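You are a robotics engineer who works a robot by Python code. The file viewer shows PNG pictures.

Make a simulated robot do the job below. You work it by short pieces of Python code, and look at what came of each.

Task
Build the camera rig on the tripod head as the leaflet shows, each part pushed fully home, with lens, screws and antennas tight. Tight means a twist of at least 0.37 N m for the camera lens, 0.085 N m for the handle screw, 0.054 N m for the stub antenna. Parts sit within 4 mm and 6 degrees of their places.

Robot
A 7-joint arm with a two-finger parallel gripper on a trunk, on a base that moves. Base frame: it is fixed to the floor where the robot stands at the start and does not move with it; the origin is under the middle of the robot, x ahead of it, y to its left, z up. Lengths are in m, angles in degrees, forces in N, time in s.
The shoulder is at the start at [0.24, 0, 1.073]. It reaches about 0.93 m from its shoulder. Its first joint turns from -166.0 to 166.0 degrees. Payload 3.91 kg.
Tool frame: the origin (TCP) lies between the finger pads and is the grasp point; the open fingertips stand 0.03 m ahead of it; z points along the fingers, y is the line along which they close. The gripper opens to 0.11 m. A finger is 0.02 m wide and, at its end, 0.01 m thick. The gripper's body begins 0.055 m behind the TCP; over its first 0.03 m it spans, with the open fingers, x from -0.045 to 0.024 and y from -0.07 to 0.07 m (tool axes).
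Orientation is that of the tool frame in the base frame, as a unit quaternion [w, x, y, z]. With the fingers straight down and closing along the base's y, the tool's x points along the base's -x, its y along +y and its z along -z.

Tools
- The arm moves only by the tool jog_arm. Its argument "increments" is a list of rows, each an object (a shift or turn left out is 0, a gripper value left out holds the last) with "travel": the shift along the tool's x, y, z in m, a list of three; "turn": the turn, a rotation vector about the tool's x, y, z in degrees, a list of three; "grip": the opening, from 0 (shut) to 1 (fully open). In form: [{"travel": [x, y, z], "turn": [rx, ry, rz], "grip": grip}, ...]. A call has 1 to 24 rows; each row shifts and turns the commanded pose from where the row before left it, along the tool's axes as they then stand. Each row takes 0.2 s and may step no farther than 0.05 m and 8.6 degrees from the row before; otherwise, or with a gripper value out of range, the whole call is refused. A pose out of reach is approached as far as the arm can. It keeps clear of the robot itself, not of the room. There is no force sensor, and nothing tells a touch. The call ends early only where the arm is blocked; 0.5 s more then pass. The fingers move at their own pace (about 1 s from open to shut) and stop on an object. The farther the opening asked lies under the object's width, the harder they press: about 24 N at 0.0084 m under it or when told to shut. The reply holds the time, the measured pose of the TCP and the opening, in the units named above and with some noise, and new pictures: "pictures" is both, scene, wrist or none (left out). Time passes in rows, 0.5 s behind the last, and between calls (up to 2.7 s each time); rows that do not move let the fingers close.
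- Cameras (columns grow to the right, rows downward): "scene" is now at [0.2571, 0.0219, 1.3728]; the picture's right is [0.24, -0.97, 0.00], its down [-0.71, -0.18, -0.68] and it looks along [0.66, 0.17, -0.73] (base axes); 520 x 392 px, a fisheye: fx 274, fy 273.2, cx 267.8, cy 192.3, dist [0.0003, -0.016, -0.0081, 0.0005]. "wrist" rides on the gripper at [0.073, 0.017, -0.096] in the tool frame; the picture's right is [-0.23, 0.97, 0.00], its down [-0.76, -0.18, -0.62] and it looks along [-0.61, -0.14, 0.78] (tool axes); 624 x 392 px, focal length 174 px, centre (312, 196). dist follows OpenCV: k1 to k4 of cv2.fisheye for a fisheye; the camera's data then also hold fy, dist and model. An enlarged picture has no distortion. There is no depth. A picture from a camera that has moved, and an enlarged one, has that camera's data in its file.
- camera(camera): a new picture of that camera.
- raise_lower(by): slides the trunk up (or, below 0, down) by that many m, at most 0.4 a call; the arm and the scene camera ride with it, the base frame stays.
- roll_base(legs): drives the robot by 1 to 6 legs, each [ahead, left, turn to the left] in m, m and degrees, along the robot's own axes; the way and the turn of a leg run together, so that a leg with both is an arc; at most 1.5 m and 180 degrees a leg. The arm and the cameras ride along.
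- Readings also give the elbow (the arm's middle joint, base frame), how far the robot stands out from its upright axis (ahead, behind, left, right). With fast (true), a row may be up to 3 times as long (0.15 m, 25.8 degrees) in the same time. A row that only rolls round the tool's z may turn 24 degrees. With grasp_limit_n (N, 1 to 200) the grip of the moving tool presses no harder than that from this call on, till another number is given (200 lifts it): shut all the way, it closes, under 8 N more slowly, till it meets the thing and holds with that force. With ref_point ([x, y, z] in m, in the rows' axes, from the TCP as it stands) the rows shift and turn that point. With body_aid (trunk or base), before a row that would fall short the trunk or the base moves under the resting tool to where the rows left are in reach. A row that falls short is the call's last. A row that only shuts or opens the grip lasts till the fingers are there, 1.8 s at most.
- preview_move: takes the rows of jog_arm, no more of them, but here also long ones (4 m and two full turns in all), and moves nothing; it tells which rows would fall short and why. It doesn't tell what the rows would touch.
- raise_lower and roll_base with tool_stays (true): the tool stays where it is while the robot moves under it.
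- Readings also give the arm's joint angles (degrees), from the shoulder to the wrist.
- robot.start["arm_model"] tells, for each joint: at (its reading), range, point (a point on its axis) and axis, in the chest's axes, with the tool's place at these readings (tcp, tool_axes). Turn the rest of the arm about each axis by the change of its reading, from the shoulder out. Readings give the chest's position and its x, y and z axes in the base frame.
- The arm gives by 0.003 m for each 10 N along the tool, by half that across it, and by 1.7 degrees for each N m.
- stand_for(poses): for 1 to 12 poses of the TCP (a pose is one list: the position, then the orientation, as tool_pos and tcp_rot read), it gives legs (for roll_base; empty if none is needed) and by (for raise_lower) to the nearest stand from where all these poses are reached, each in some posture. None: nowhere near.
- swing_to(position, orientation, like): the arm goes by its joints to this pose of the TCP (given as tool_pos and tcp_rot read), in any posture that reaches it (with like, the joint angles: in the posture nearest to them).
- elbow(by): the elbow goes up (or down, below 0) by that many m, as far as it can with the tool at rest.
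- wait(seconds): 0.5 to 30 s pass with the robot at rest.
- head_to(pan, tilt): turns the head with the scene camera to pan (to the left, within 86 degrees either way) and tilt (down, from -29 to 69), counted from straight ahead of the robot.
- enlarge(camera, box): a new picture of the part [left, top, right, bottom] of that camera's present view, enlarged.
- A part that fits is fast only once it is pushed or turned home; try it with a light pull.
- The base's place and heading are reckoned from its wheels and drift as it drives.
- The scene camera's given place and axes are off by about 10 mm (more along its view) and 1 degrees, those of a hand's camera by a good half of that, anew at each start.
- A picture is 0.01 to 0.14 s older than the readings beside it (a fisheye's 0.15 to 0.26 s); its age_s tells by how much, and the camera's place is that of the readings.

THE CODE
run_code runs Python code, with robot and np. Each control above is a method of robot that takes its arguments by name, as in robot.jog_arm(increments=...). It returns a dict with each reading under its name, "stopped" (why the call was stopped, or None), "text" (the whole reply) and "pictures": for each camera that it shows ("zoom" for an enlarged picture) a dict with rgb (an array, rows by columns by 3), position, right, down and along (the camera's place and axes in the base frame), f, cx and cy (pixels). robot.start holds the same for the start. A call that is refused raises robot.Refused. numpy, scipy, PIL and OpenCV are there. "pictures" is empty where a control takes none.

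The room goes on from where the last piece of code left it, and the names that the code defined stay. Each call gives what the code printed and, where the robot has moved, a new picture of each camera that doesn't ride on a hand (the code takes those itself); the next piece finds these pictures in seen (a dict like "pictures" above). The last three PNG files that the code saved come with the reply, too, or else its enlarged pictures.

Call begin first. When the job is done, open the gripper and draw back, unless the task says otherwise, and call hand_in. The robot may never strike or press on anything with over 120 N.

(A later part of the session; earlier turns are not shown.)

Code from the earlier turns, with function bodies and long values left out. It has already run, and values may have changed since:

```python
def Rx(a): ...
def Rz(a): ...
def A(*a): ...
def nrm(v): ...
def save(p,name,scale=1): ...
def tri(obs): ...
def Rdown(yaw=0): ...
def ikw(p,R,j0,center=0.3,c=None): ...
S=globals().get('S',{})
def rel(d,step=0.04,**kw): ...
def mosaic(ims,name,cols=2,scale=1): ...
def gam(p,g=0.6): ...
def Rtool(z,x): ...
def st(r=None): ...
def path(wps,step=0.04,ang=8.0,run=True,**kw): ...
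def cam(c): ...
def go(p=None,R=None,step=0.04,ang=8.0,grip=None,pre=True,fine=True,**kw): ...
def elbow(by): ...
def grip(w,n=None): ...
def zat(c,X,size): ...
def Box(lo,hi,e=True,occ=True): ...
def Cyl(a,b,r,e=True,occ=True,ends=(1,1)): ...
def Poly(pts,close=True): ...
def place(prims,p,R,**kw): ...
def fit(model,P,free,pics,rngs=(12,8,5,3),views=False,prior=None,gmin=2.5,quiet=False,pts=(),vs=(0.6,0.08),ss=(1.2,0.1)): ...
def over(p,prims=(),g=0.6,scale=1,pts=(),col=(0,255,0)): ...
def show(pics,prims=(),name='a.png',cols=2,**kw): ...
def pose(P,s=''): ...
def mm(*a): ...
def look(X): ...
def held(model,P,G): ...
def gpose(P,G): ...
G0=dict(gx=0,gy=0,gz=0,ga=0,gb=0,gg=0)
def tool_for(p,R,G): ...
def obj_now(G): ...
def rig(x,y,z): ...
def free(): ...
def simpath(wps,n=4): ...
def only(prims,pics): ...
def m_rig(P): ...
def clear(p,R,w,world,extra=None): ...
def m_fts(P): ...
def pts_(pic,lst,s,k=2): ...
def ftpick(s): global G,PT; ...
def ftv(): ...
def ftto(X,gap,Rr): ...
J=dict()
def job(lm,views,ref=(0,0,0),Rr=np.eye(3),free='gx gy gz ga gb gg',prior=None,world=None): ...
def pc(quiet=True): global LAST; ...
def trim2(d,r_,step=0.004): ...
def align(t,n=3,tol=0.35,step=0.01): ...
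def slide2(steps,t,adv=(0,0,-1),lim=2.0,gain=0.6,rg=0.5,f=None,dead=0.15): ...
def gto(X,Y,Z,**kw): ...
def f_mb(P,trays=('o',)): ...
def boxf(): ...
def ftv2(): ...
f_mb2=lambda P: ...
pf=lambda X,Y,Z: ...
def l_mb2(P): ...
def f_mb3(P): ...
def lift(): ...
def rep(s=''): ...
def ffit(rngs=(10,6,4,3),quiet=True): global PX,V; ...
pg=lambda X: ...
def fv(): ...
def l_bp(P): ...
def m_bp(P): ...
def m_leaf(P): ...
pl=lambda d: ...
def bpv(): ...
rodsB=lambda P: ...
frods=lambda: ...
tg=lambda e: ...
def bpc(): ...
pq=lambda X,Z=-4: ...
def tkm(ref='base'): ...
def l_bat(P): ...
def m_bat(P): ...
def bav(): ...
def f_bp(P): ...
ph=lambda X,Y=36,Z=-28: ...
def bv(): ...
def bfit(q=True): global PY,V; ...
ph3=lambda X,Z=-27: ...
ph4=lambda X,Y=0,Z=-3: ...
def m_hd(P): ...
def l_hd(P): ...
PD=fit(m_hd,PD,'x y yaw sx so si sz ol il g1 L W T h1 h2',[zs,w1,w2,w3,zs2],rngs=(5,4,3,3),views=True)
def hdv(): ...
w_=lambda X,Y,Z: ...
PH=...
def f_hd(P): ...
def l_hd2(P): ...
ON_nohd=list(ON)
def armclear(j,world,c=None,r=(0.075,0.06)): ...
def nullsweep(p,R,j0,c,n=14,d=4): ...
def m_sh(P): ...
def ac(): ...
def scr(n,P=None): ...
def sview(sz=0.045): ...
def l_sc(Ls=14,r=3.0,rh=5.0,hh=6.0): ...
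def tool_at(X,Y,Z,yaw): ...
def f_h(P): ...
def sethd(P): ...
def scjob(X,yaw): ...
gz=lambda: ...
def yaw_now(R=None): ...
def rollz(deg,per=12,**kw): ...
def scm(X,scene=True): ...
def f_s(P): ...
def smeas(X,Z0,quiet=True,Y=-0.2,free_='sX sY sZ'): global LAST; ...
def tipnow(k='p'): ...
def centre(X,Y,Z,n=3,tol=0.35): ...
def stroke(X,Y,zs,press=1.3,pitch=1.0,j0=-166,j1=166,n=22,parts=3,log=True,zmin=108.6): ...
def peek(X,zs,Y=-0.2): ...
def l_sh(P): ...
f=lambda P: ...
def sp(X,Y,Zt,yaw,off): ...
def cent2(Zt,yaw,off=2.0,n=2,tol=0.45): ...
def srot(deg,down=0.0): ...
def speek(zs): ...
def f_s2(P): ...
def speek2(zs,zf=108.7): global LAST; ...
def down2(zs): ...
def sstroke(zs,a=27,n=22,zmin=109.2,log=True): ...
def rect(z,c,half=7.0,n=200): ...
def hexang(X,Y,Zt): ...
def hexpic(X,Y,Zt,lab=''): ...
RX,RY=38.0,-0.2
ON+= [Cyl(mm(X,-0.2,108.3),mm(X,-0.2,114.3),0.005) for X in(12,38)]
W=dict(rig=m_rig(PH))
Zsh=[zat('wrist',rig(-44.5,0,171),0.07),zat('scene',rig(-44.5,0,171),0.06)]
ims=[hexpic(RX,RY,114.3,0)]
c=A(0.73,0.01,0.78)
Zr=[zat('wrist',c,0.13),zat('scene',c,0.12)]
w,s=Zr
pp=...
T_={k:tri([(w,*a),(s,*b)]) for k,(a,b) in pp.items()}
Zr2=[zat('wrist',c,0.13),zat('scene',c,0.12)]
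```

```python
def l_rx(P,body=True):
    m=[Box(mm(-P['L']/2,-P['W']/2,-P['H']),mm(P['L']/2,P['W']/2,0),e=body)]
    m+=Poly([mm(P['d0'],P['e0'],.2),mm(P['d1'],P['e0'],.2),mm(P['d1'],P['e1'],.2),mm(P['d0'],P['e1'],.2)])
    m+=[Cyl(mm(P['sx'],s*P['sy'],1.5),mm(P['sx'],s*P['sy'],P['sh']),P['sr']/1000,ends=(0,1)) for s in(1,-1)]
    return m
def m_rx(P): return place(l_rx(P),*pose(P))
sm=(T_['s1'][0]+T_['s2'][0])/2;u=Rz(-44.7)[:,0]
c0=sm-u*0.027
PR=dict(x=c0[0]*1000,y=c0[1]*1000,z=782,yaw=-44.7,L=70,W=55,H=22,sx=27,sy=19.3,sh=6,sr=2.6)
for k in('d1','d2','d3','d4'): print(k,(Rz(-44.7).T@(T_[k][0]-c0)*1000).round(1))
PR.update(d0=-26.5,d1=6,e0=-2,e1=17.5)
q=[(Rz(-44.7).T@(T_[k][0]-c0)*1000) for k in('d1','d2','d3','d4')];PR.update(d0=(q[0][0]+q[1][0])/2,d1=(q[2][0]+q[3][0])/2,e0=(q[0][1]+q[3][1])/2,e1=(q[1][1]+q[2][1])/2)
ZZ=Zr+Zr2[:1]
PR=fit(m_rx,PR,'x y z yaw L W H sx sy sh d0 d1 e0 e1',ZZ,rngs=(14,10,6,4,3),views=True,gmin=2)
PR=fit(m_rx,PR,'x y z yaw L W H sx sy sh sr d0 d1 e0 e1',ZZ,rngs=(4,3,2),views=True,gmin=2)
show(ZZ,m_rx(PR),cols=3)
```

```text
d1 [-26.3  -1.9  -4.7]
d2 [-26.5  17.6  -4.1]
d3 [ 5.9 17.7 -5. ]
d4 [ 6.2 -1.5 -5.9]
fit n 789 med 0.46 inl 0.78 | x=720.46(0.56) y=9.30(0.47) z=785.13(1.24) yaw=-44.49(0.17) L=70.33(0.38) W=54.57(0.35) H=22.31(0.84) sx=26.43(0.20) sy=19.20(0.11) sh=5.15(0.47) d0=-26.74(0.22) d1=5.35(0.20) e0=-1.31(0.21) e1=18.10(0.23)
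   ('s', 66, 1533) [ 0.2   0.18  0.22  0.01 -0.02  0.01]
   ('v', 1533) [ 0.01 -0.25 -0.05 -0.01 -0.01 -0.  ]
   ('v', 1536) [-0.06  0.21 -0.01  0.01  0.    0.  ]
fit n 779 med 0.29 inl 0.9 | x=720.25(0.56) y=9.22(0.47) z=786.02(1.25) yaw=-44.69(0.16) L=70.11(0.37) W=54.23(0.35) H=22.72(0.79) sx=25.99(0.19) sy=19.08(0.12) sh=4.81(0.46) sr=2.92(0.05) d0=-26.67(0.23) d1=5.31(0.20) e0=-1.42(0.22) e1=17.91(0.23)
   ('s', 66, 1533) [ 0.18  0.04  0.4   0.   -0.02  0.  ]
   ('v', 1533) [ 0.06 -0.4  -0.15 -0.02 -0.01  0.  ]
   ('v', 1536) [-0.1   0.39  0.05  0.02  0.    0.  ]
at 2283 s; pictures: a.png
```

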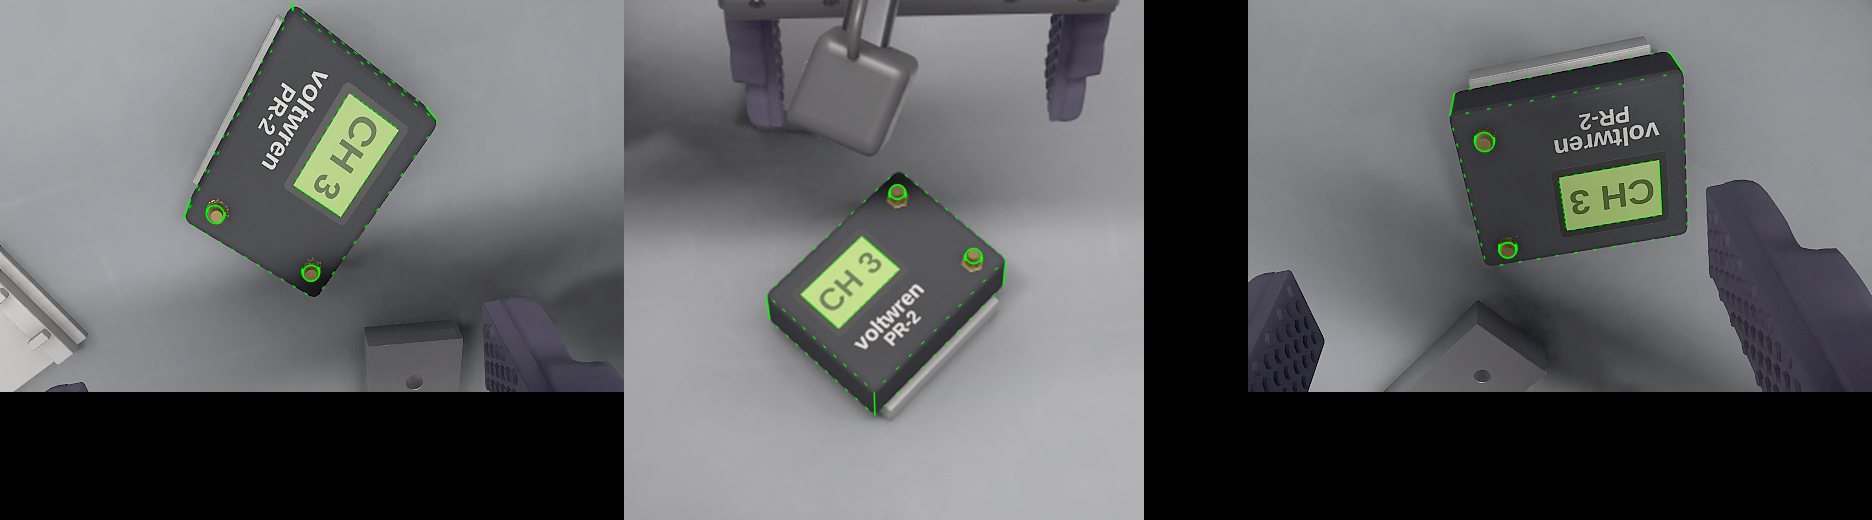

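```python
pr,Rr_=pose(PR)
Rg=Rdown(PR['yaw']);pg=pr+A(0,0,0.030-0.016)
print(clear(pg,Rg,0.072,W));j,e=ikw(pg,Rg,S['j']);print(j.round(),e)
go(pg+A(0,0,0.07),Rg);elbow(0.1);grip(0.072);st();print(ac())
go(pg+A(0,0,0.025),Rg,step=0.02);elbow(0.1);st();print(ac())
Zr3=[zat('wrist',pr,0.12),zat('scene',pr,0.12)]
PR3=fit(m_rx,PR,'x y z yaw L W H sx sy sh sr d0 d1 e0 e1',ZZ+Zr3,rngs=(8,5,3,2),views=True,gmin=2)
z=zat('scene',A(0.75,0.06,0.90),0.30)
mosaic([over(p,m_rx(PR3)) for p in Zr3]+[gam(Zr3[0]),gam(z)],'a.png')
```

```text
{}
[-66.  83. 113. 134. -68. -79. -27.] 3.1596497716587304e-16
t 2289.9 p [0.7202 0.0093 0.8694] z [-0.001 -0.003 -1.   ] y [ 0.701  0.713 -0.003] w 0.0719 j [-52 124 122 138 -93 -45 -30] elb [0.62 0.25 1.33] 
{'upper': 282, 'fore': 78}
t 2293.5 p [0.72   0.0091 0.825 ] z [ 0.002 -0.001 -1.   ] y [0.703 0.711 0.001] w 0.0719 j [-42 124 135 136 -85 -36 -37] elb [0.65 0.21 1.32] 
{'upper': 265, 'fore': 55}
fit n 1113 med 0.24 inl 0.93 | x=720.54(0.42) y=9.74(0.36) z=784.48(0.82) yaw=-44.79(0.13) L=70.38(0.30) W=54.30(0.26) H=23.49(0.63) sx=26.12(0.16) sy=19.03(0.08) sh=4.69(0.34) sr=2.99(0.04) d0=-26.82(0.18) d1=5.34(0.17) e0=-1.70(0.15) e1=17.74(0.17)
   ('s', 66, 1533) [-0.09  0.29  0.43  0.02 -0.   -0.  ]
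   ('s', 66, 1542) [ 0.02  0.27  0.13  0.02 -0.    0.01]
   ('v', 1533) [-0.27 -0.1  -0.11 -0.01  0.    0.  ]
   ('v', 1536) [-0.25  0.38 -0.31  0.01  0.01  0.01]
   ('v', 1542) [ 0.53 -0.42  0.28 -0.01 -0.01  0.  ]
at 2294 s; pictures: scene, a.png
```

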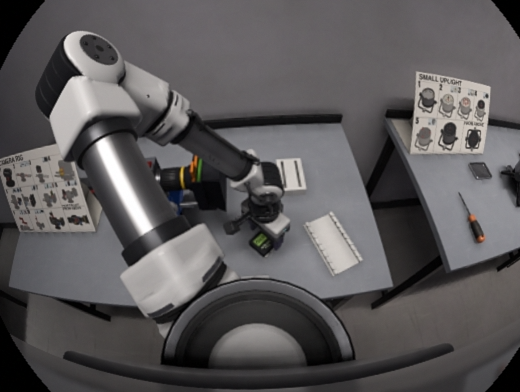

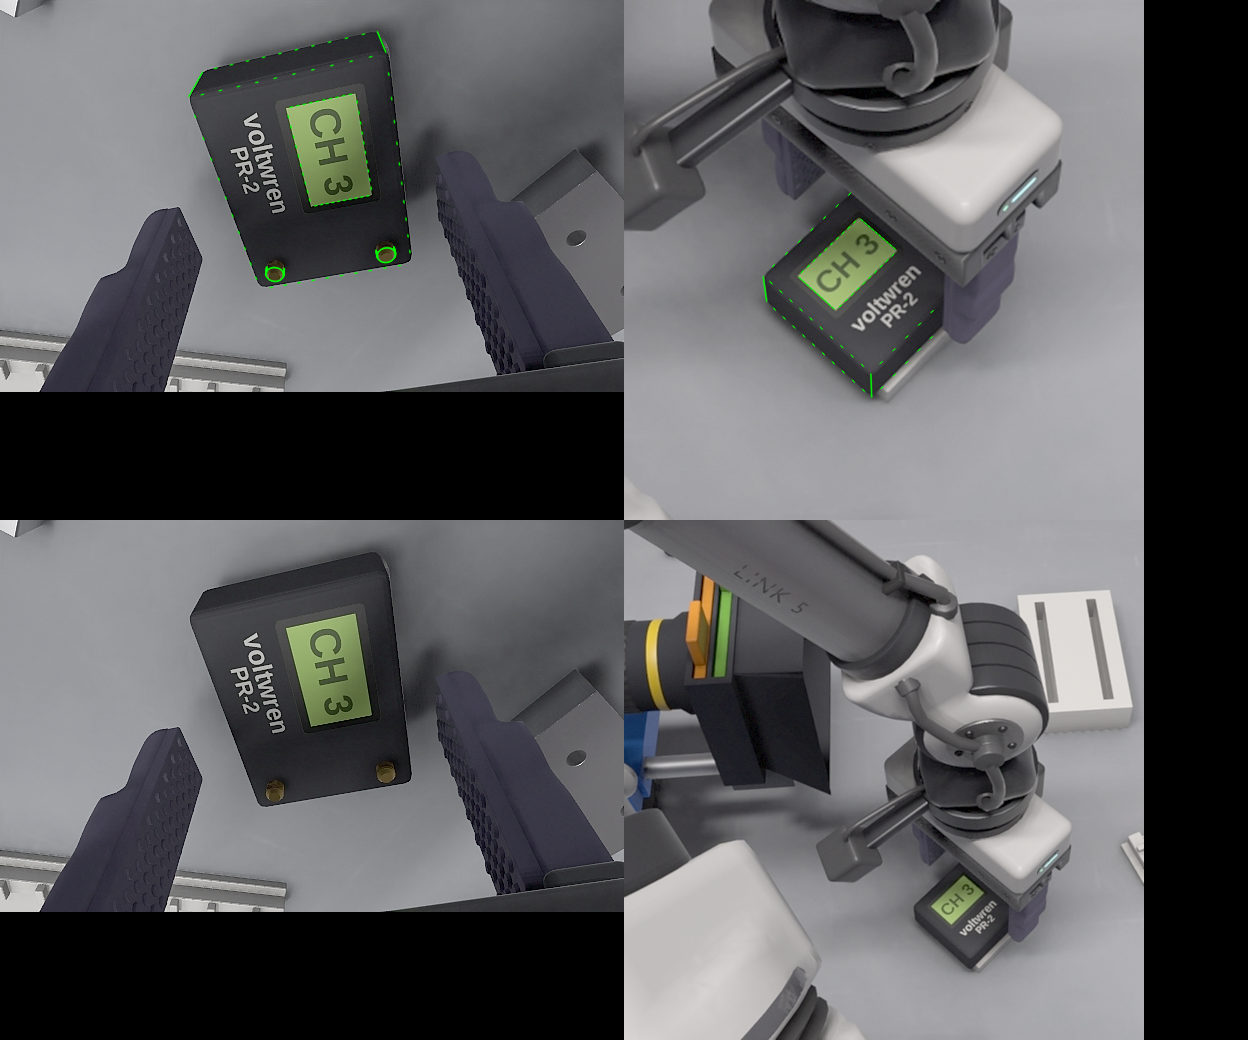

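```python
PR=PR3;pr,Rr_=pose(PR);Rg=Rdown(PR['yaw']);pg=pr+A(0,0,0.030-0.016)
go(pg,Rg,step=0.01);st();print(ac(),S['dev'].round(2))
S['contact']=True;print(grip(0.0,22),S['dev'].round(2),S['rdev'].round(2))
G=(S['mR'].T@(pr-S['mp']),S['mR'].T@Rr_);G[0][1]=0;print(G[0])
ims=[gam(zat('scene',pr,0.12))]
for d in(2,3,5,10):
    rel(A(0,0,d/1000),step=0.004);print(d,S['w'],S['dev'].round(2))
    if S['dev'][2]<-2.5: break
free()
ims+=[gam(zat('scene',pr,0.12)),gam(zat('wrist',pr,0.14))]
mosaic(ims,'a.png',3)
```

```text
t 2295.3 p [0.721  0.01   0.7987] z [-0.003 -0.001 -1.   ] y [ 0.703  0.711 -0.003] w 0.0719 j [-45 115 133 134 -79 -42 -38] elb [0.66 0.25 1.28] 
{'upper': 220, 'fore': 39} [1.08 0.68 0.61]
0.0554 [0.66 0.52 0.36] [-0.01  0.1   0.08]
[0.0002 0.     0.0146]
2 0.0554 [ 0.28  0.46 -1.71]
3 0.0554 [ 0.62 -0.19 -1.52]
5 0.0554 [ 0.67  1.13 -1.34]
10 0.0554 [ 0.69 -0.14 -0.72]
at 2300 s; pictures: scene, a.png
```

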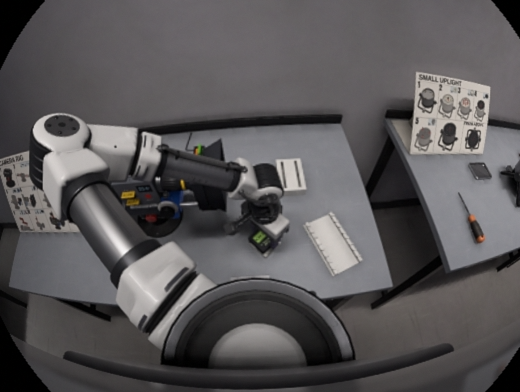

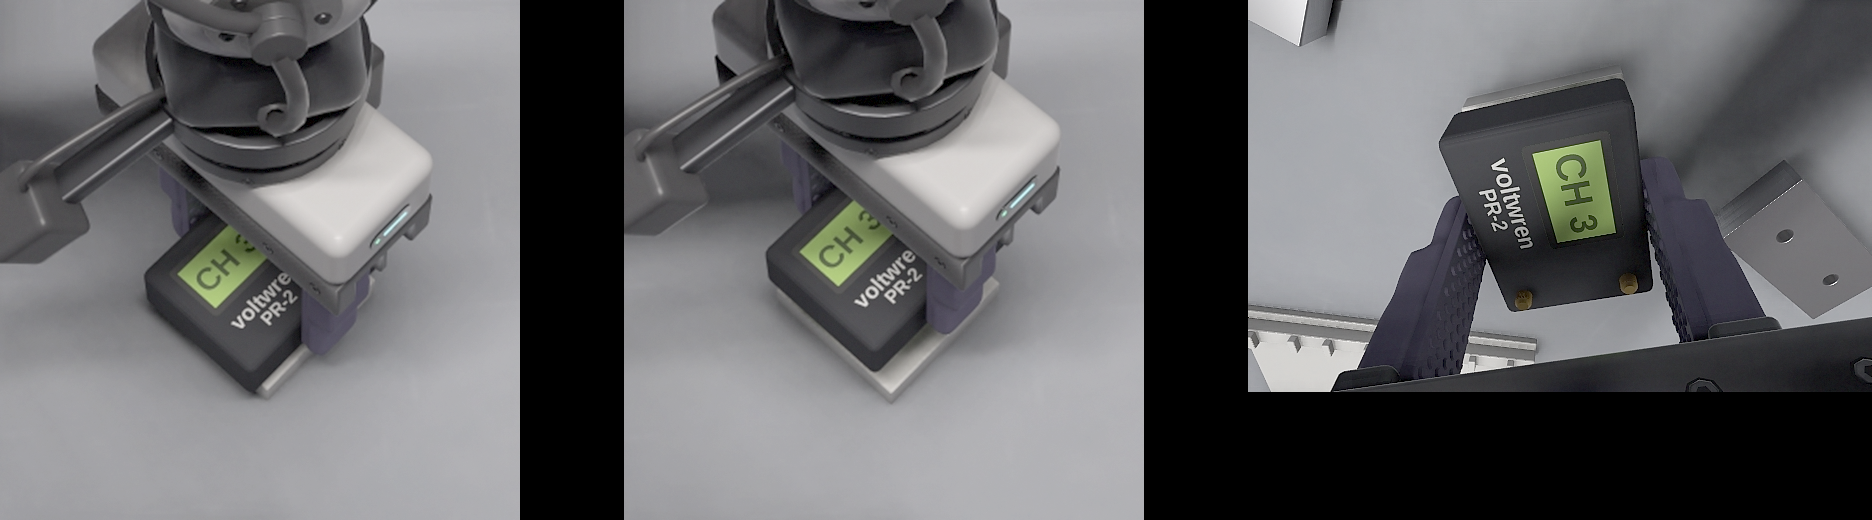

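```python
go(A(0.725,0.0,0.92),step=0.03);print(ac())
Zst=[zat('scene',pr+A(0,0,-0.03),0.12)]
go(A(0.76,0.0,1.12),Rdown(0));st()
for zt,p in[((-0.85,0,-0.5),A(0.72,0.0,1.22)),((-0.95,0,-0.3),A(0.70,0.0,1.25))]:
    R=Rtool(zt,A(0,0,1));print(path([(p,R)],run=False));j,e=ikw(p,R,S['j']);print(j.round(),e)
save(gam(Zst[0]),'a.png')
```

```text
{'upper': 223, 'fore': 118}
t 2304.3 p [ 0.7604 -0.0006  1.1194] z [-0.001  0.002 -1.   ] y [0.001 1.    0.002] w 0.0554 j [ -64  109   69  125 -118  -95  -65] elb [0.58 0.31 1.28] 
would fall short: row 7, 8 (row 7: joint 2, 6 at its end (1 is at the shoulder); short by 0.014 m and 7.0 degrees; no clear posture reaches the last pose from here; it does with the base 0.071 m ahead and 0.071 to the left; it does with the tool turned by [-8.0, 0.0, 13.0] degrees about the base axes; with body_aid the robot looks for a place from which the rows are in reach)
[ -49.  109.   80.   98. -164. -115.  -74.] 0.07890134614650454
would fall short: row 7, 8, 9, 10 (row 7: joint 2, 6 at its end (1 is at the shoulder); short by 0.013 m and 6.0 degrees; no clear posture reaches the last pose from here; it does with the base 0.1 m ahead and 0.0 to the left; it does with the tool turned by [-9.0, 0.0, 29.0] degrees about the base axes; with body_aid the robot looks for a place from which the rows are in reach)
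[ -28.   70.   40.   98. -164. -115. -138.] 0.12449490935605334
at 2304 s; pictures: scene, a.png
```

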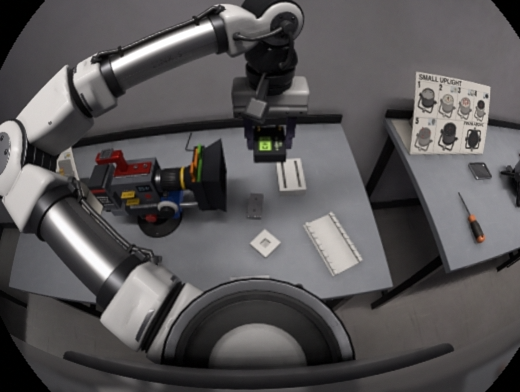

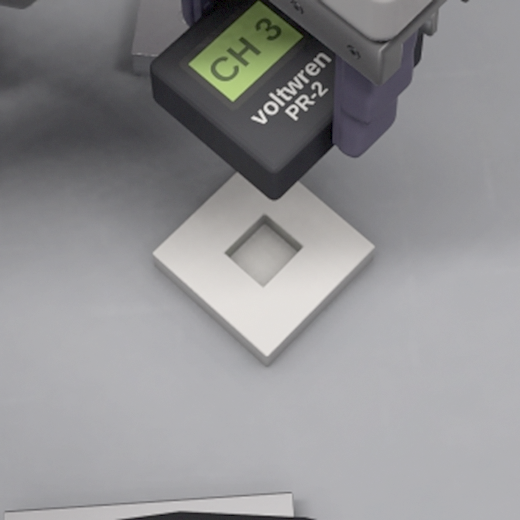

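```python
best=None
for zt,p,xt in[((-0.6,-0.7,-0.25),A(0.72,-0.05,1.24),A(-0.3,0,1)),((-0.6,-0.75,-0.1),A(0.72,-0.05,1.24),A(-0.3,0,1)),((-0.5,-0.7,-0.4),A(0.72,-0.03,1.30),A(-0.3,0,1))]:
    R=Rtool(zt,xt);t=path([(p,R)],run=False);print(t[:200]);j,e=ikw(p,R,S['j']);print(j.round(),e,nrm(p+0.04*R[:,2]-cam('scene')['position'])@R[:,2])
    if best is None and 'every row' in t: best=(p,R)
go(*best);look(S['p']+0.03*S['R'][:,2]);st()
po,Ro=obj_now(G)
Zu=[zat('scene',po+Ro@mm(0,0,-20),0.10),zat('wrist',po,0.14)]
show(Zu,held(l_rx(PR),G0,G));mosaic([gam(Zu[0])],'b.png',1,2)
```

```text
every row is in reach
[ -47.   68.   46.  109. -153.  -97. -125.] 6.950732366643192e-16 -0.15326507545144297
every row is in reach
[ -45.   59.   41.  111. -152.  -94. -129.] 5.720427091648054e-16 -0.22860343778077055
every row is in reach
[ -49.   80.   40.  105. -154. -100. -127.] 3.396234939650921e-16 -0.09836535326361047
t 2309.8 p [ 0.7204 -0.0504  1.2402] z [-0.628 -0.733 -0.26 ] y [-0.704  0.678 -0.212] w 0.0554 j [ -56   80   57  109 -163  -92 -113] elb [0.63 0.3  1.09]
at 2310 s; pictures: scene, a.png, b.png
```

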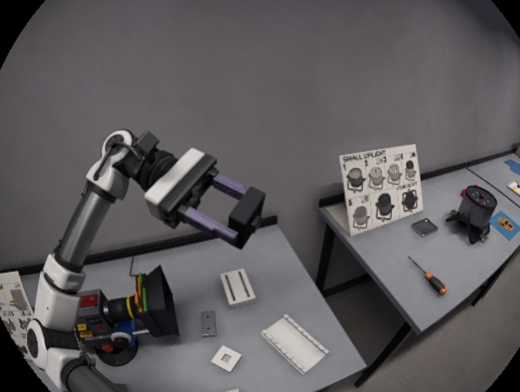

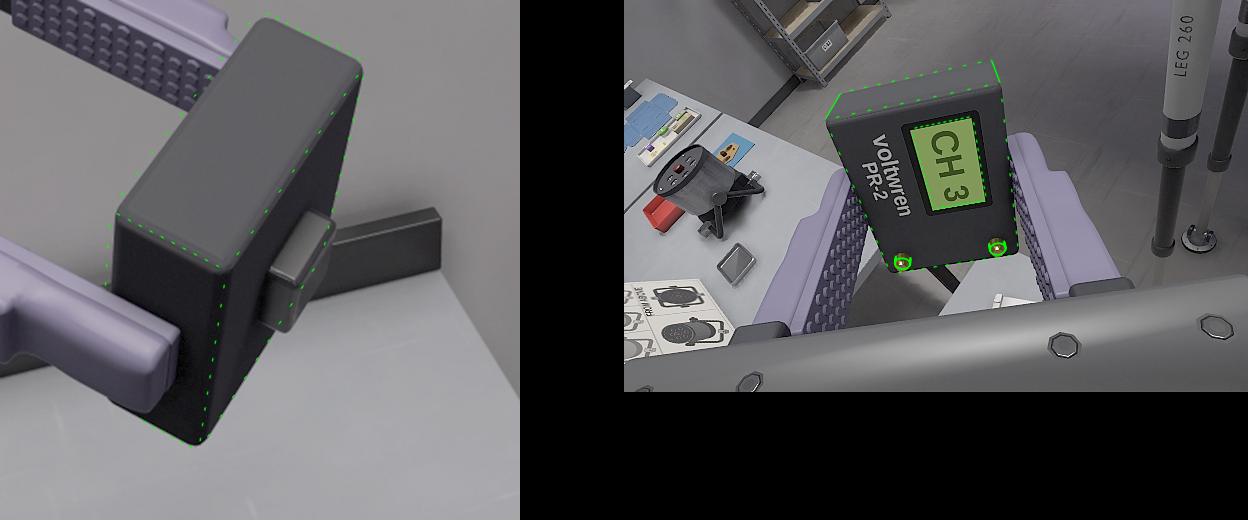

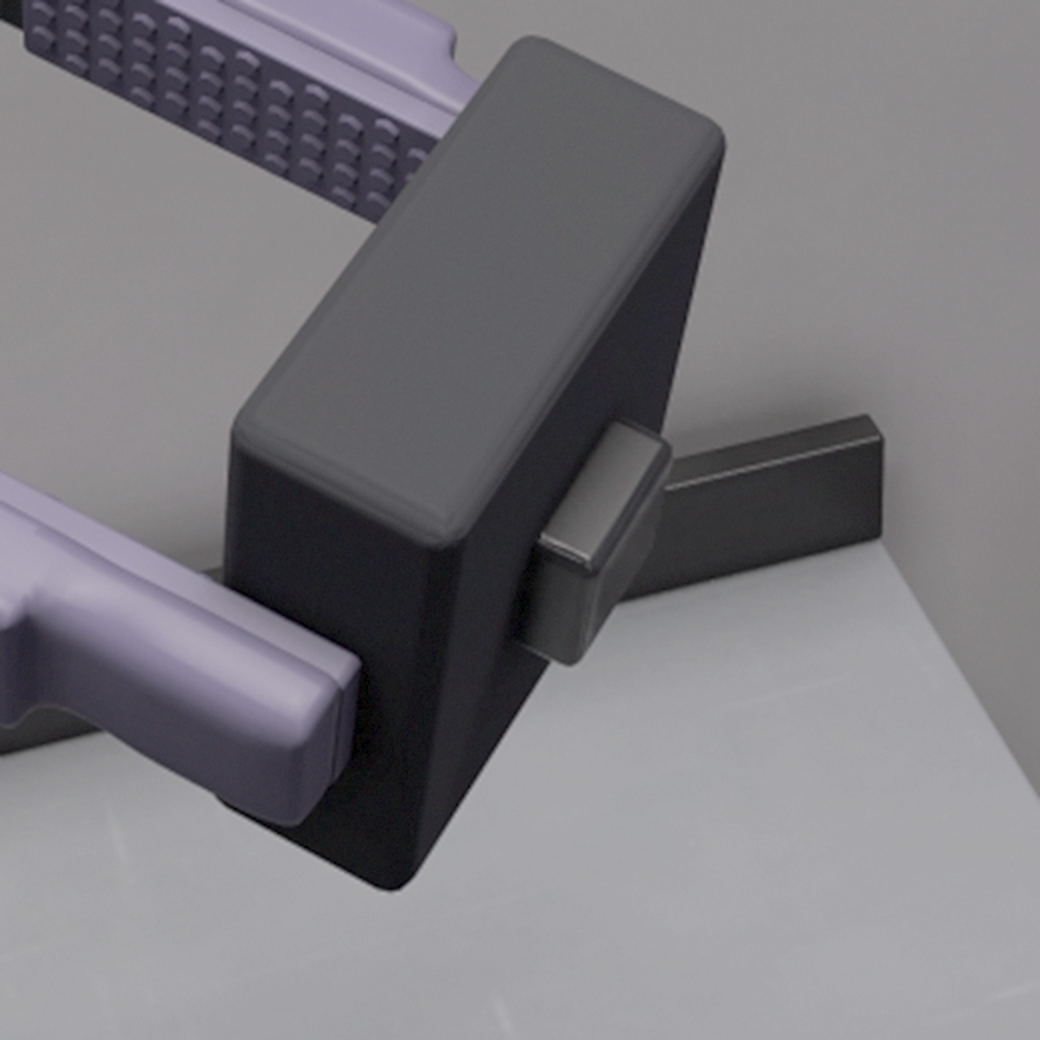

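```python
rollz(70);st();print(ac())
po,Ro=obj_now(G)
Zu+=[zat('scene',po+Ro@mm(0,0,-20),0.10)]
def l_rx2(P): return l_rx(P)+[Box(mm(P['fx']-P['fl']/2,P['fy']-P['fw']/2,-P['H']-P['fh']),mm(P['fx']+P['fl']/2,P['fy']+P['fw']/2,-P['H']))]
Pq=dict(PR,**G0,gc=22,fx=0,fy=0,fl=20,fw=19,fh=7)
f=lambda P:held(l_rx2(P),P,G)
Pq=fit(f,Pq,'gx gy gz ga gb gg H fx fy fl fw fh',Zu,rngs=(14,10,6,4,3),views=True,prior=dict(gx=1,gy=.3,gz=1.5,ga=.5,gb=1.5,gg=.4,H=1.5),ss=(2,0.1),gmin=1.5)
show(Zu,f(Pq),cols=3)
```

```text
t 2311.6 p [ 0.7198 -0.0511  1.2404] z [-0.625 -0.733 -0.269] y [ 0.079  0.284 -0.956] w 0.0554 j [ -40   64   36  109 -149 -101  -63] elb [0.68 0.22 1.01] 
{'upper': 32, 'fore': 41}
fit n 572 med 0.29 inl 0.84 | gx=-0.35(0.20) gy=-0.27(0.10) gz=-0.57(0.35) ga=-0.02(0.20) gb=-0.42(0.17) gg=-0.07(0.15) H=23.43(0.16) fx=0.10(0.26) fy=0.04(0.16) fl=19.07(0.40) fw=16.38(0.23) fh=7.10(0.11)
   ('s', 67, 1554) [-0.87  0.82  1.61  0.01 -0.   -0.  ]
   ('s', 67, 1555) [-1.08  0.33  2.07 -0.02 -0.02 -0.01]
   ('v', 1554) [ 0.08 -0.07 -0.14 -0.01 -0.01  0.01]
   ('v', 1555) [ 0.1  -0.03 -0.19  0.01  0.    0.01]
at 2312 s; pictures: scene, a.png
```

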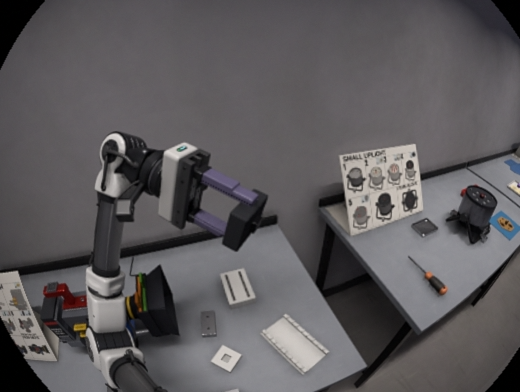

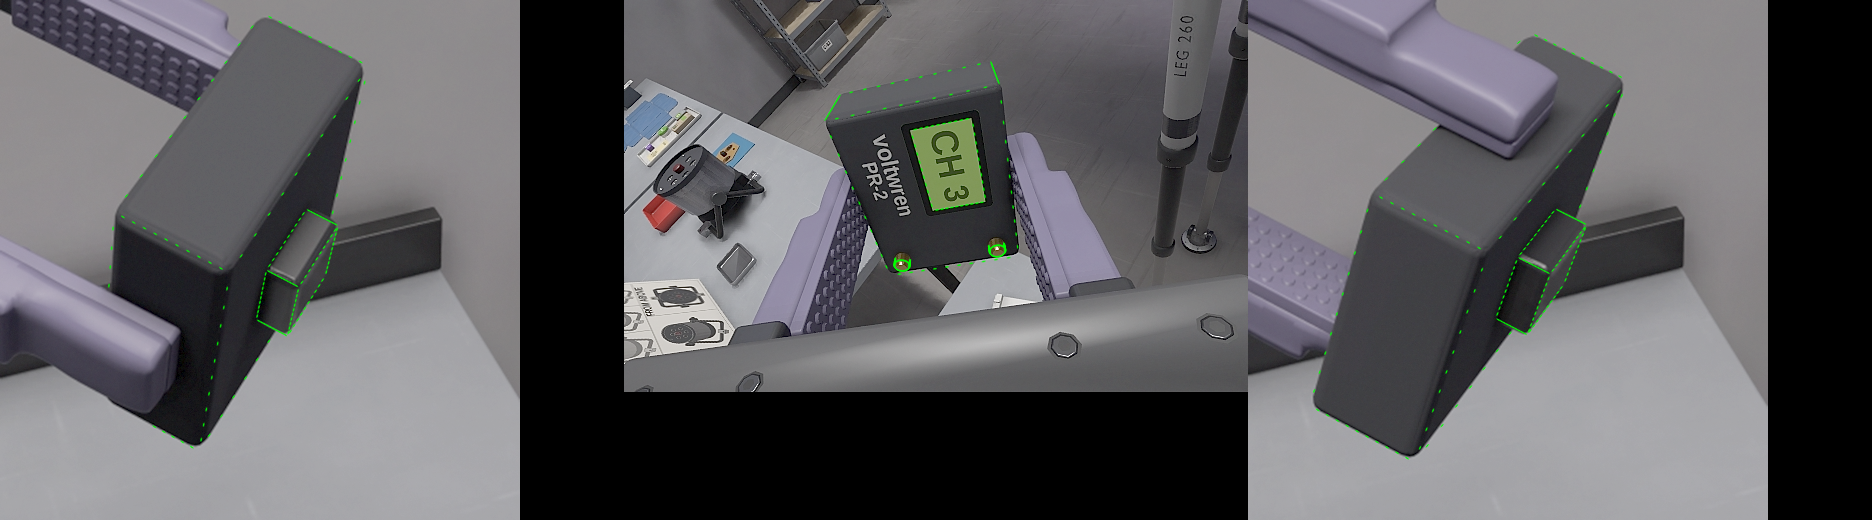

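```python
for k in('H','fx','fy','fl','fw','fh'): PR[k]=Pq[k]
G=gpose(Pq,G)
elbow(0.2);st();print(ac())
R=Rdown(-45);print(path([(A(0.76,0.02,1.18),R)],run=False))
simpath([(A(0.76,0.02,1.18),R)],6)
```

```text
t 2313.3 p [ 0.7198 -0.0511  1.2404] z [-0.625 -0.733 -0.269] y [ 0.079  0.284 -0.956] w 0.0554 j [ -56   80   58  109 -163  -91  -42] elb [0.62 0.31 1.1 ] 
{'upper': 116, 'fore': 123}
every row is in reach
[ -49.   77.   48.  107. -151. -103.  -49.] 0.0 [0.65 0.27 1.08]
[ -53.   86.   52.  106. -148. -106.  -40.] 0.0 [0.64 0.29 1.13]
[ -58.   95.   57.  107. -145. -107.  -30.] 0.0 [0.62 0.31 1.19]
[ -61.  102.   59.  110. -139. -107.  -23.] 0.0 [0.6  0.31 1.23]
[ -63.  106.   60.  113. -131. -106.  -19.] 0.0 [0.58 0.31 1.26]
[ -65.  109.   60.  118. -122. -105.  -17.] 0.0 [0.57 0.31 1.27]
at 2313 s; pictures: scene
```

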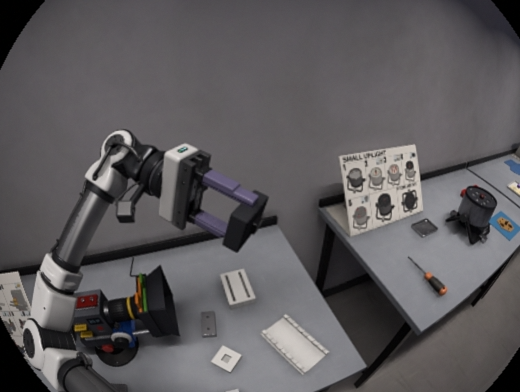

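```python
go(A(0.76,0.02,1.18),Rdown(-45));elbow(0.1);st();print(ac())
RXM=l_rx2(PR);FH=PR['H']+PR['fh']
job(RXM,lambda:[zat('wrist',rig(-45,0,165),0.16),zat('scene',rig(-40,0,170),0.13)],ref=(0,0,-FH),prior=dict(gx=.3,gy=.2,gz=.3,ga=.2,gb=.4,gg=.2))
R_=pose(PH)[1];tp,tR=tool_for(rig(-44.5,-0.5,215)-R_@J['ref'],R_,G)
print(path([(A(0.80,0.2,1.18),Rdown(-70)),(tp+A(0,0,0.03),tR)],run=False))
path([(A(0.80,0.2,1.18),Rdown(-70)),(tp+A(0,0,0.03),tR)]);go(tp,tR);st();print(ac())
look(rig(-30,0,150))
Z=J['views']()+[zat('scene',rig(40,0,60),0.4)]
show(Z,m_rig(PH)+held(RXM,G0,G),cols=3)
```

```text
t 2318.0 p [0.7601 0.0198 1.1804] z [-0.002  0.    -1.   ] y [ 0.708  0.706 -0.002] w 0.0554 j [ -70  119   65  119 -127  -95  -11] elb [0.54 0.3  1.33] 
{'upper': 311, 'fore': 329}
every row is in reach
t 2321.8 p [0.8134 0.3736 1.1286] z [-0.005  0.01  -1.   ] y [ 0.998  0.06  -0.004] w 0.0554 j [ -85  104   76   87 -103 -104   83] elb [0.47 0.36 1.24] 
{'upper': 314, 'fore': 221}
at 2324 s; pictures: scene, a.png
```

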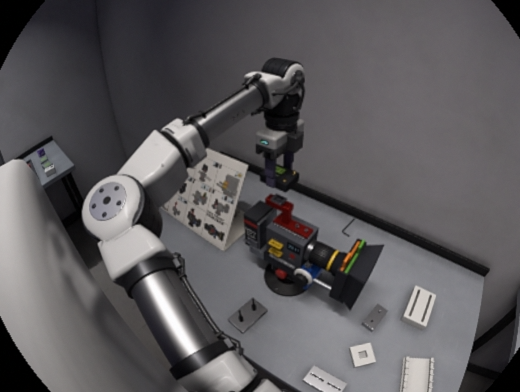

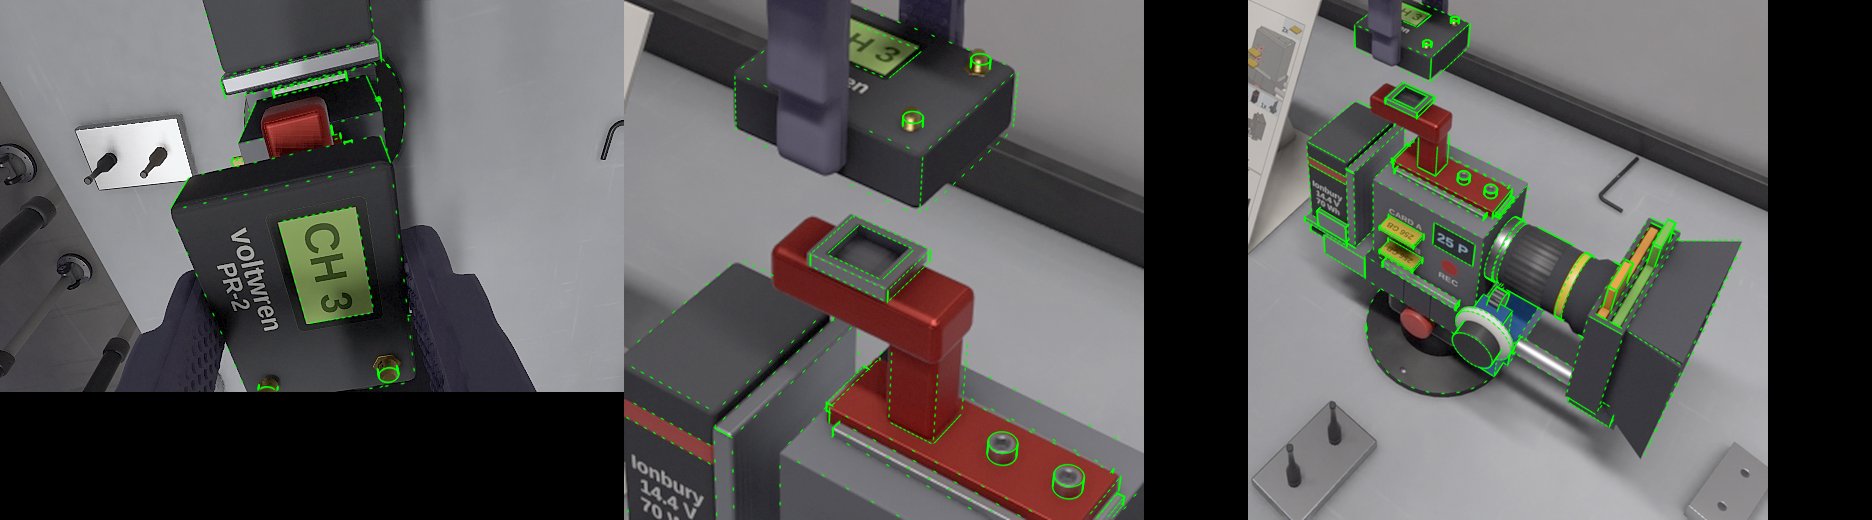

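```python
Z=J['views']()
ON_save=list(ON);scr_prims=ON[-2:];ON[:]=ON_nohd+scr_prims
def f_h2(P):
    hp,hR=pose(P);Q=dict(PD,**{k:P[k] for k in('sx','sz','il','si','ol','so')});return m_rig(P)+place(l_hd2(Q),hp+hR@mm(P['X'],P['Y'],P['Z']),hR@Rz(P['c'])@Rx(P['a']))
P=dict(PH,X=0.1,Y=-0.3,Z=100.3,c=0.1,a=0,**{k:PD[k] for k in('sx','sz','il','si','ol','so')})
P=fit(lambda P:f_h2(P)+only(held(RXM,G0,G),Z),P,'X Y Z c a sx sz il si ol so',Zsh+Z,rngs=(8,5,3,2),views=True,prior=dict(Z=.5,a=.3,sx=1,sz=1),vs=(1.2,.1),gmin=1.5)
show(Zsh+Z,f_h2(P)+only(held(RXM,G0,G),Z))
for k in('sx','sz','il','si','ol','so'): PD[k]=P[k]
ON[:]=ON_nohd+place(l_hd2(PD),mm(P['X'],P['Y'],P['Z']),Rz(P['c'])@Rx(P['a']))+scr_prims
SH=A(P['X'],P['Y'],P['Z'])+Rz(P['c'])@Rx(P['a'])@A(P['sx'],0,P['sz']);print(SH);W=dict(rig=m_rig(PH))
```

```text
fit n 2215 med 0.43 inl 0.89 | X=-0.55(0.13) Y=-0.11(0.20) Z=100.26(0.25) c=0.45(0.24) a=0.22(0.20) sx=-44.66(0.14) sz=71.72(0.22) il=21.18(0.23) si=19.58(0.30) ol=31.87(0.15) so=25.66(0.24)
   ('s', 65, 1515) [-0.21 -0.72  0.63 -0.    0.    0.01]
   ('s', 68, 1562) [-0.32 -0.69  0.59  0.   -0.02  0.  ]
   ('v', 1515) [-0.54  0.68  0.18 -0.01 -0.01 -0.  ]
   ('v', 1562) [ 0.05  0.43  1.74 -0.03 -0.    0.02]
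[-45.209   -0.73   171.9831]
at 2324 s; pictures: a.png
```

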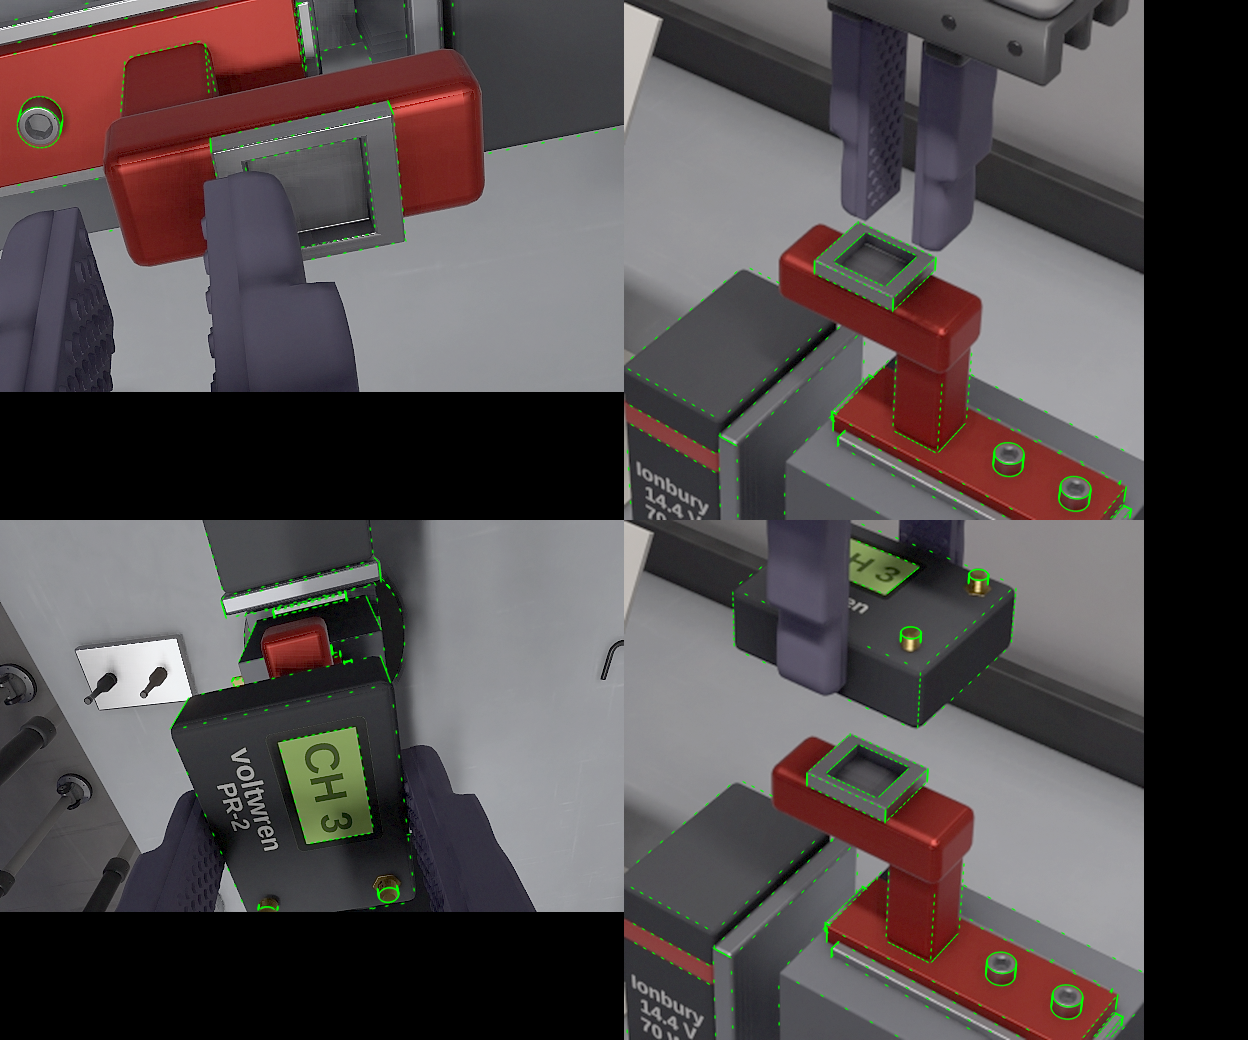

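```python
J['views']=lambda:[zat('wrist',rig(-55,0,165),0.17),zat('scene',rig(-35,0,165),0.13)]
e,r_=pc(False);print(e,r_)
trim2(A(-45.1,-0.6,185)-e,r_,step=0.01)
align((-45.1,-0.6,175),n=4,tol=0.3,step=0.005)
show(*LAST);mosaic([gam(z) for z in LAST[0]],'b.png',2,1.5)
```

```text
fit n 1430 med 0.43 inl 0.87 | gx=0.03(0.14) gy=0.01(0.09) gz=-0.12(0.22) ga=-0.02(0.18) gb=0.02(0.27) gg=-0.05(0.14)
   ('s', 68, 1562) [-0.67 -1.12  0.92  0.02 -0.02  0.01]
   ('v', 1562) [ 0.07  0.39  1.67 -0.06  0.01  0.04]
[-44.87  -0.4  216.8 ] [ 0.   -0.05  0.09]
  at [-45.12  -0.99 183.06] rot [-0.06 -0.16  0.06]
  at [-45.33  -0.56 176.14] rot [-0.06 -0.07  0.06]
  at [-46.05   0.27 174.67] rot [0.24 0.05 0.09]
  at [-44.72  -1.55 174.62] rot [-0.06 -0.19  0.07]
  at [-45.25  -0.35 175.02] rot [-0.03  0.44  0.08]
at 2329 s; pictures: scene, a.png, b.png
```

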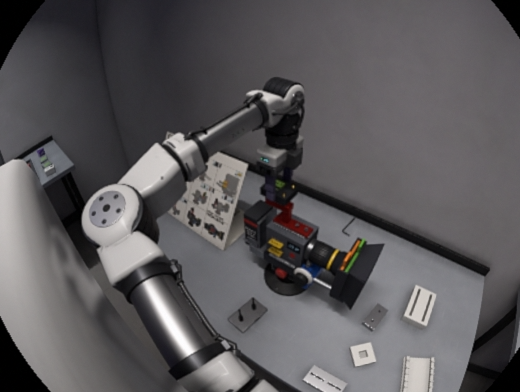

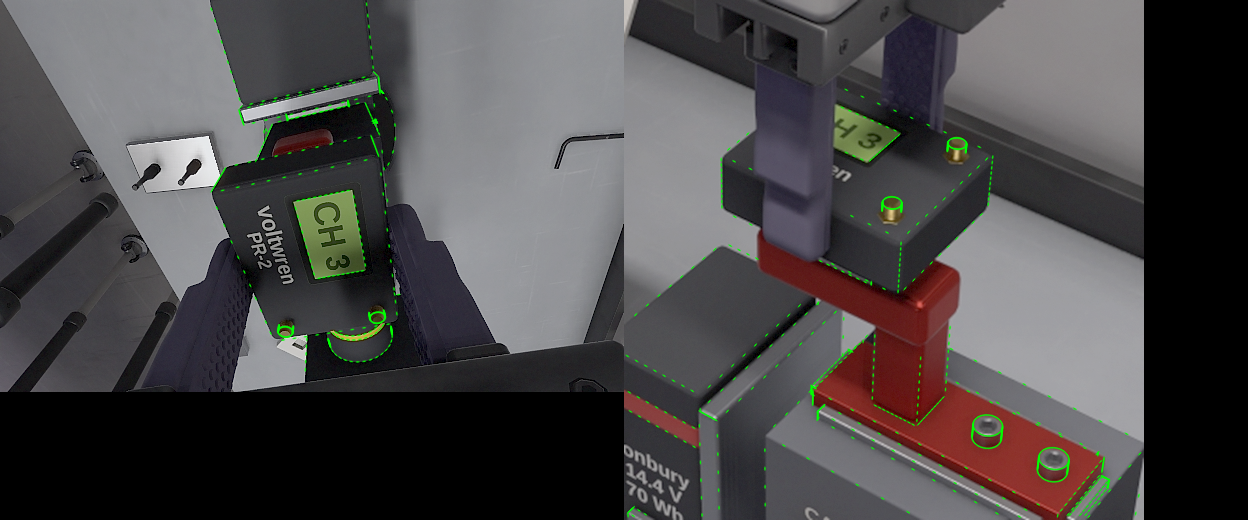

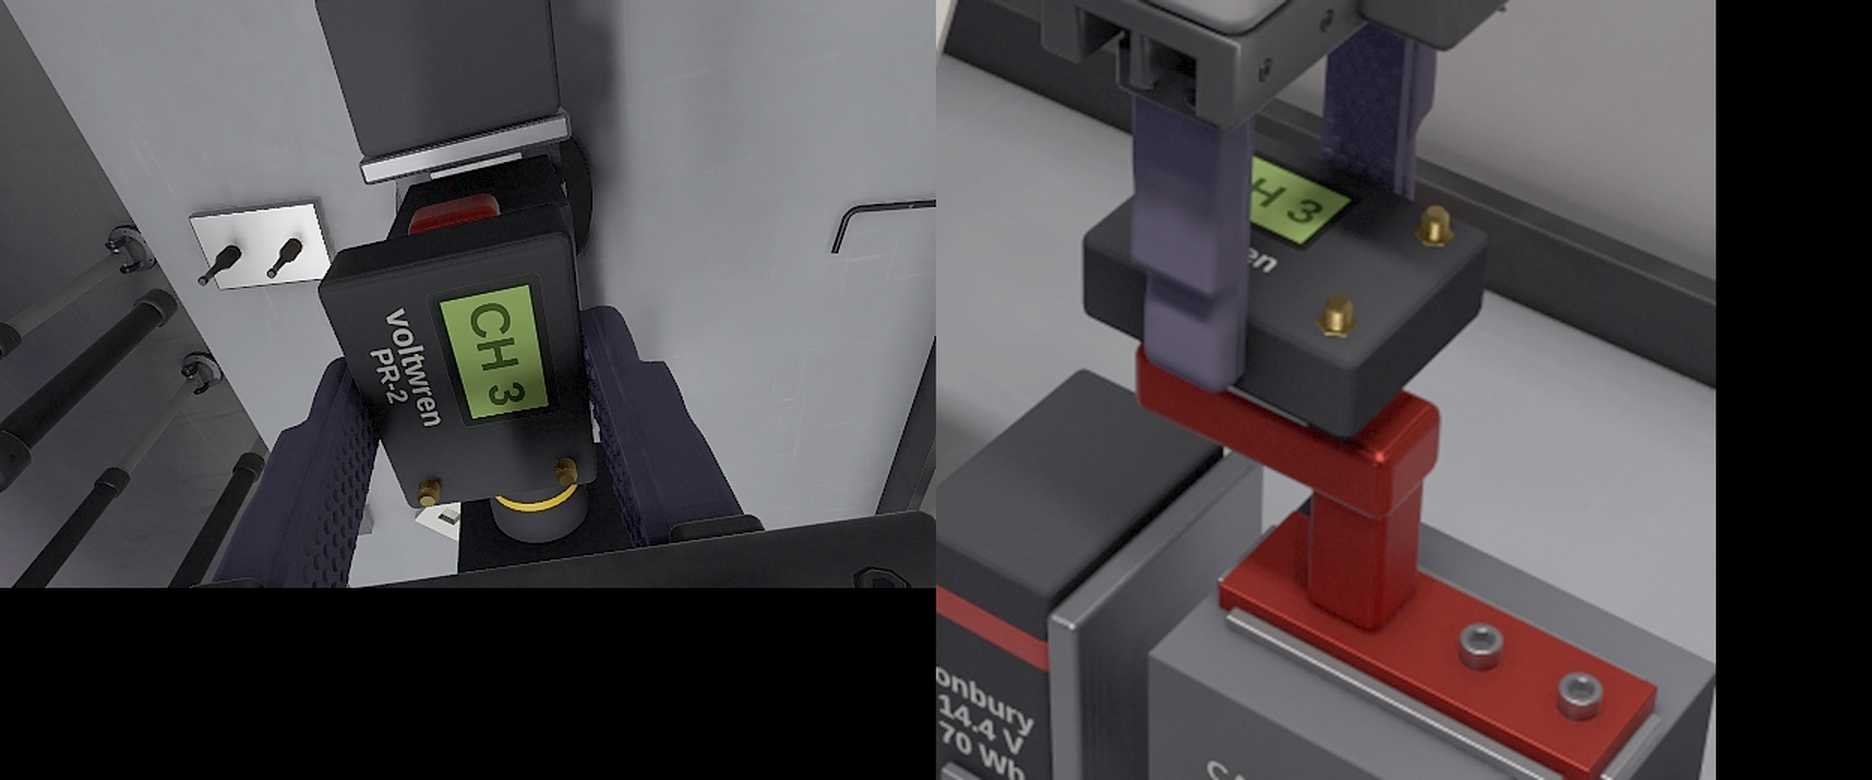

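```python
gz=lambda:'g %.2f %.2f %.2f w %.4f'%(J['P']['gx'],J['P']['gz'],J['P']['gb'],S['w'])
ok=slide2([1.5,1.2,1.2,1.2,1.2,1.2,1.2,1.0,1.0,1.0],(-45.1,-0.6,160),lim=2.0,f=gz,gain=0.4,rg=0.3)
show(*LAST)
```

```text
at [-45.31  -0.13 174.2 ] rot [-0.01  0.5   0.09] lag 0.5 dev [-0.7  0.3  0.3] [-0.   0.4  0. ] g 0.02 -0.04 0.08 w 0.0554
  at [-45.1   -0.19 173.33] rot [-0.1  -0.27  0.06] lag 0.8 dev [0.4 0.4 0.5] [-0.1 -0.2  0.1] g 0.02 -0.11 0.01 w 0.0554
  at [-45.06  -0.25 171.62] rot [-0.01 -0.19  0.07] lag 0.3 dev [-0.2 -0.1 -0.2] [-0.1 -0.3  0. ] g 0.03 -0.09 0.05 w 0.0554
  at [-45.36  -1.21 170.35] rot [ 0.06 -0.16  0.1 ] lag 0.3 dev [-0.7 -0.5  0.7] [ 0.  -0.4  0.1] g 0.02 -0.05 0.07 w 0.0554
  at [-45.17  -1.06 168.49] rot [-0.22  0.09  0.09] lag -0.4 dev [-0.8 -1.9 -0.1] [-0.3  0.   0.1] g 0.01 -0.09 -0.02 w 0.0554
  at [-45.85  -1.05 167.81] rot [-0.21  0.11  0.11] lag 0.1 dev [-1.7 -1.2  0.1] [-0.3 -0.   0. ] g -0.05 -0.06 0.03 w 0.0554
  at [-45.86  -1.01 167.8 ] rot [-0.11  0.24  0.08] lag 1.3 dev [-1.9 -1.4  1.3] [-0.3  0.   0. ] g -0.02 0.01 0.07 w 0.0554
  at [-45.47  -0.55 168.01] rot [-0.07 -0.18  0.1 ] lag 2.5 dev [-1.7 -1.1  3.2] [-0.2 -0.2 -0. ] g 0.01 -0.02 0.00 w 0.0554
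  stop: lag
at 2334 s; pictures: scene, a.png
```

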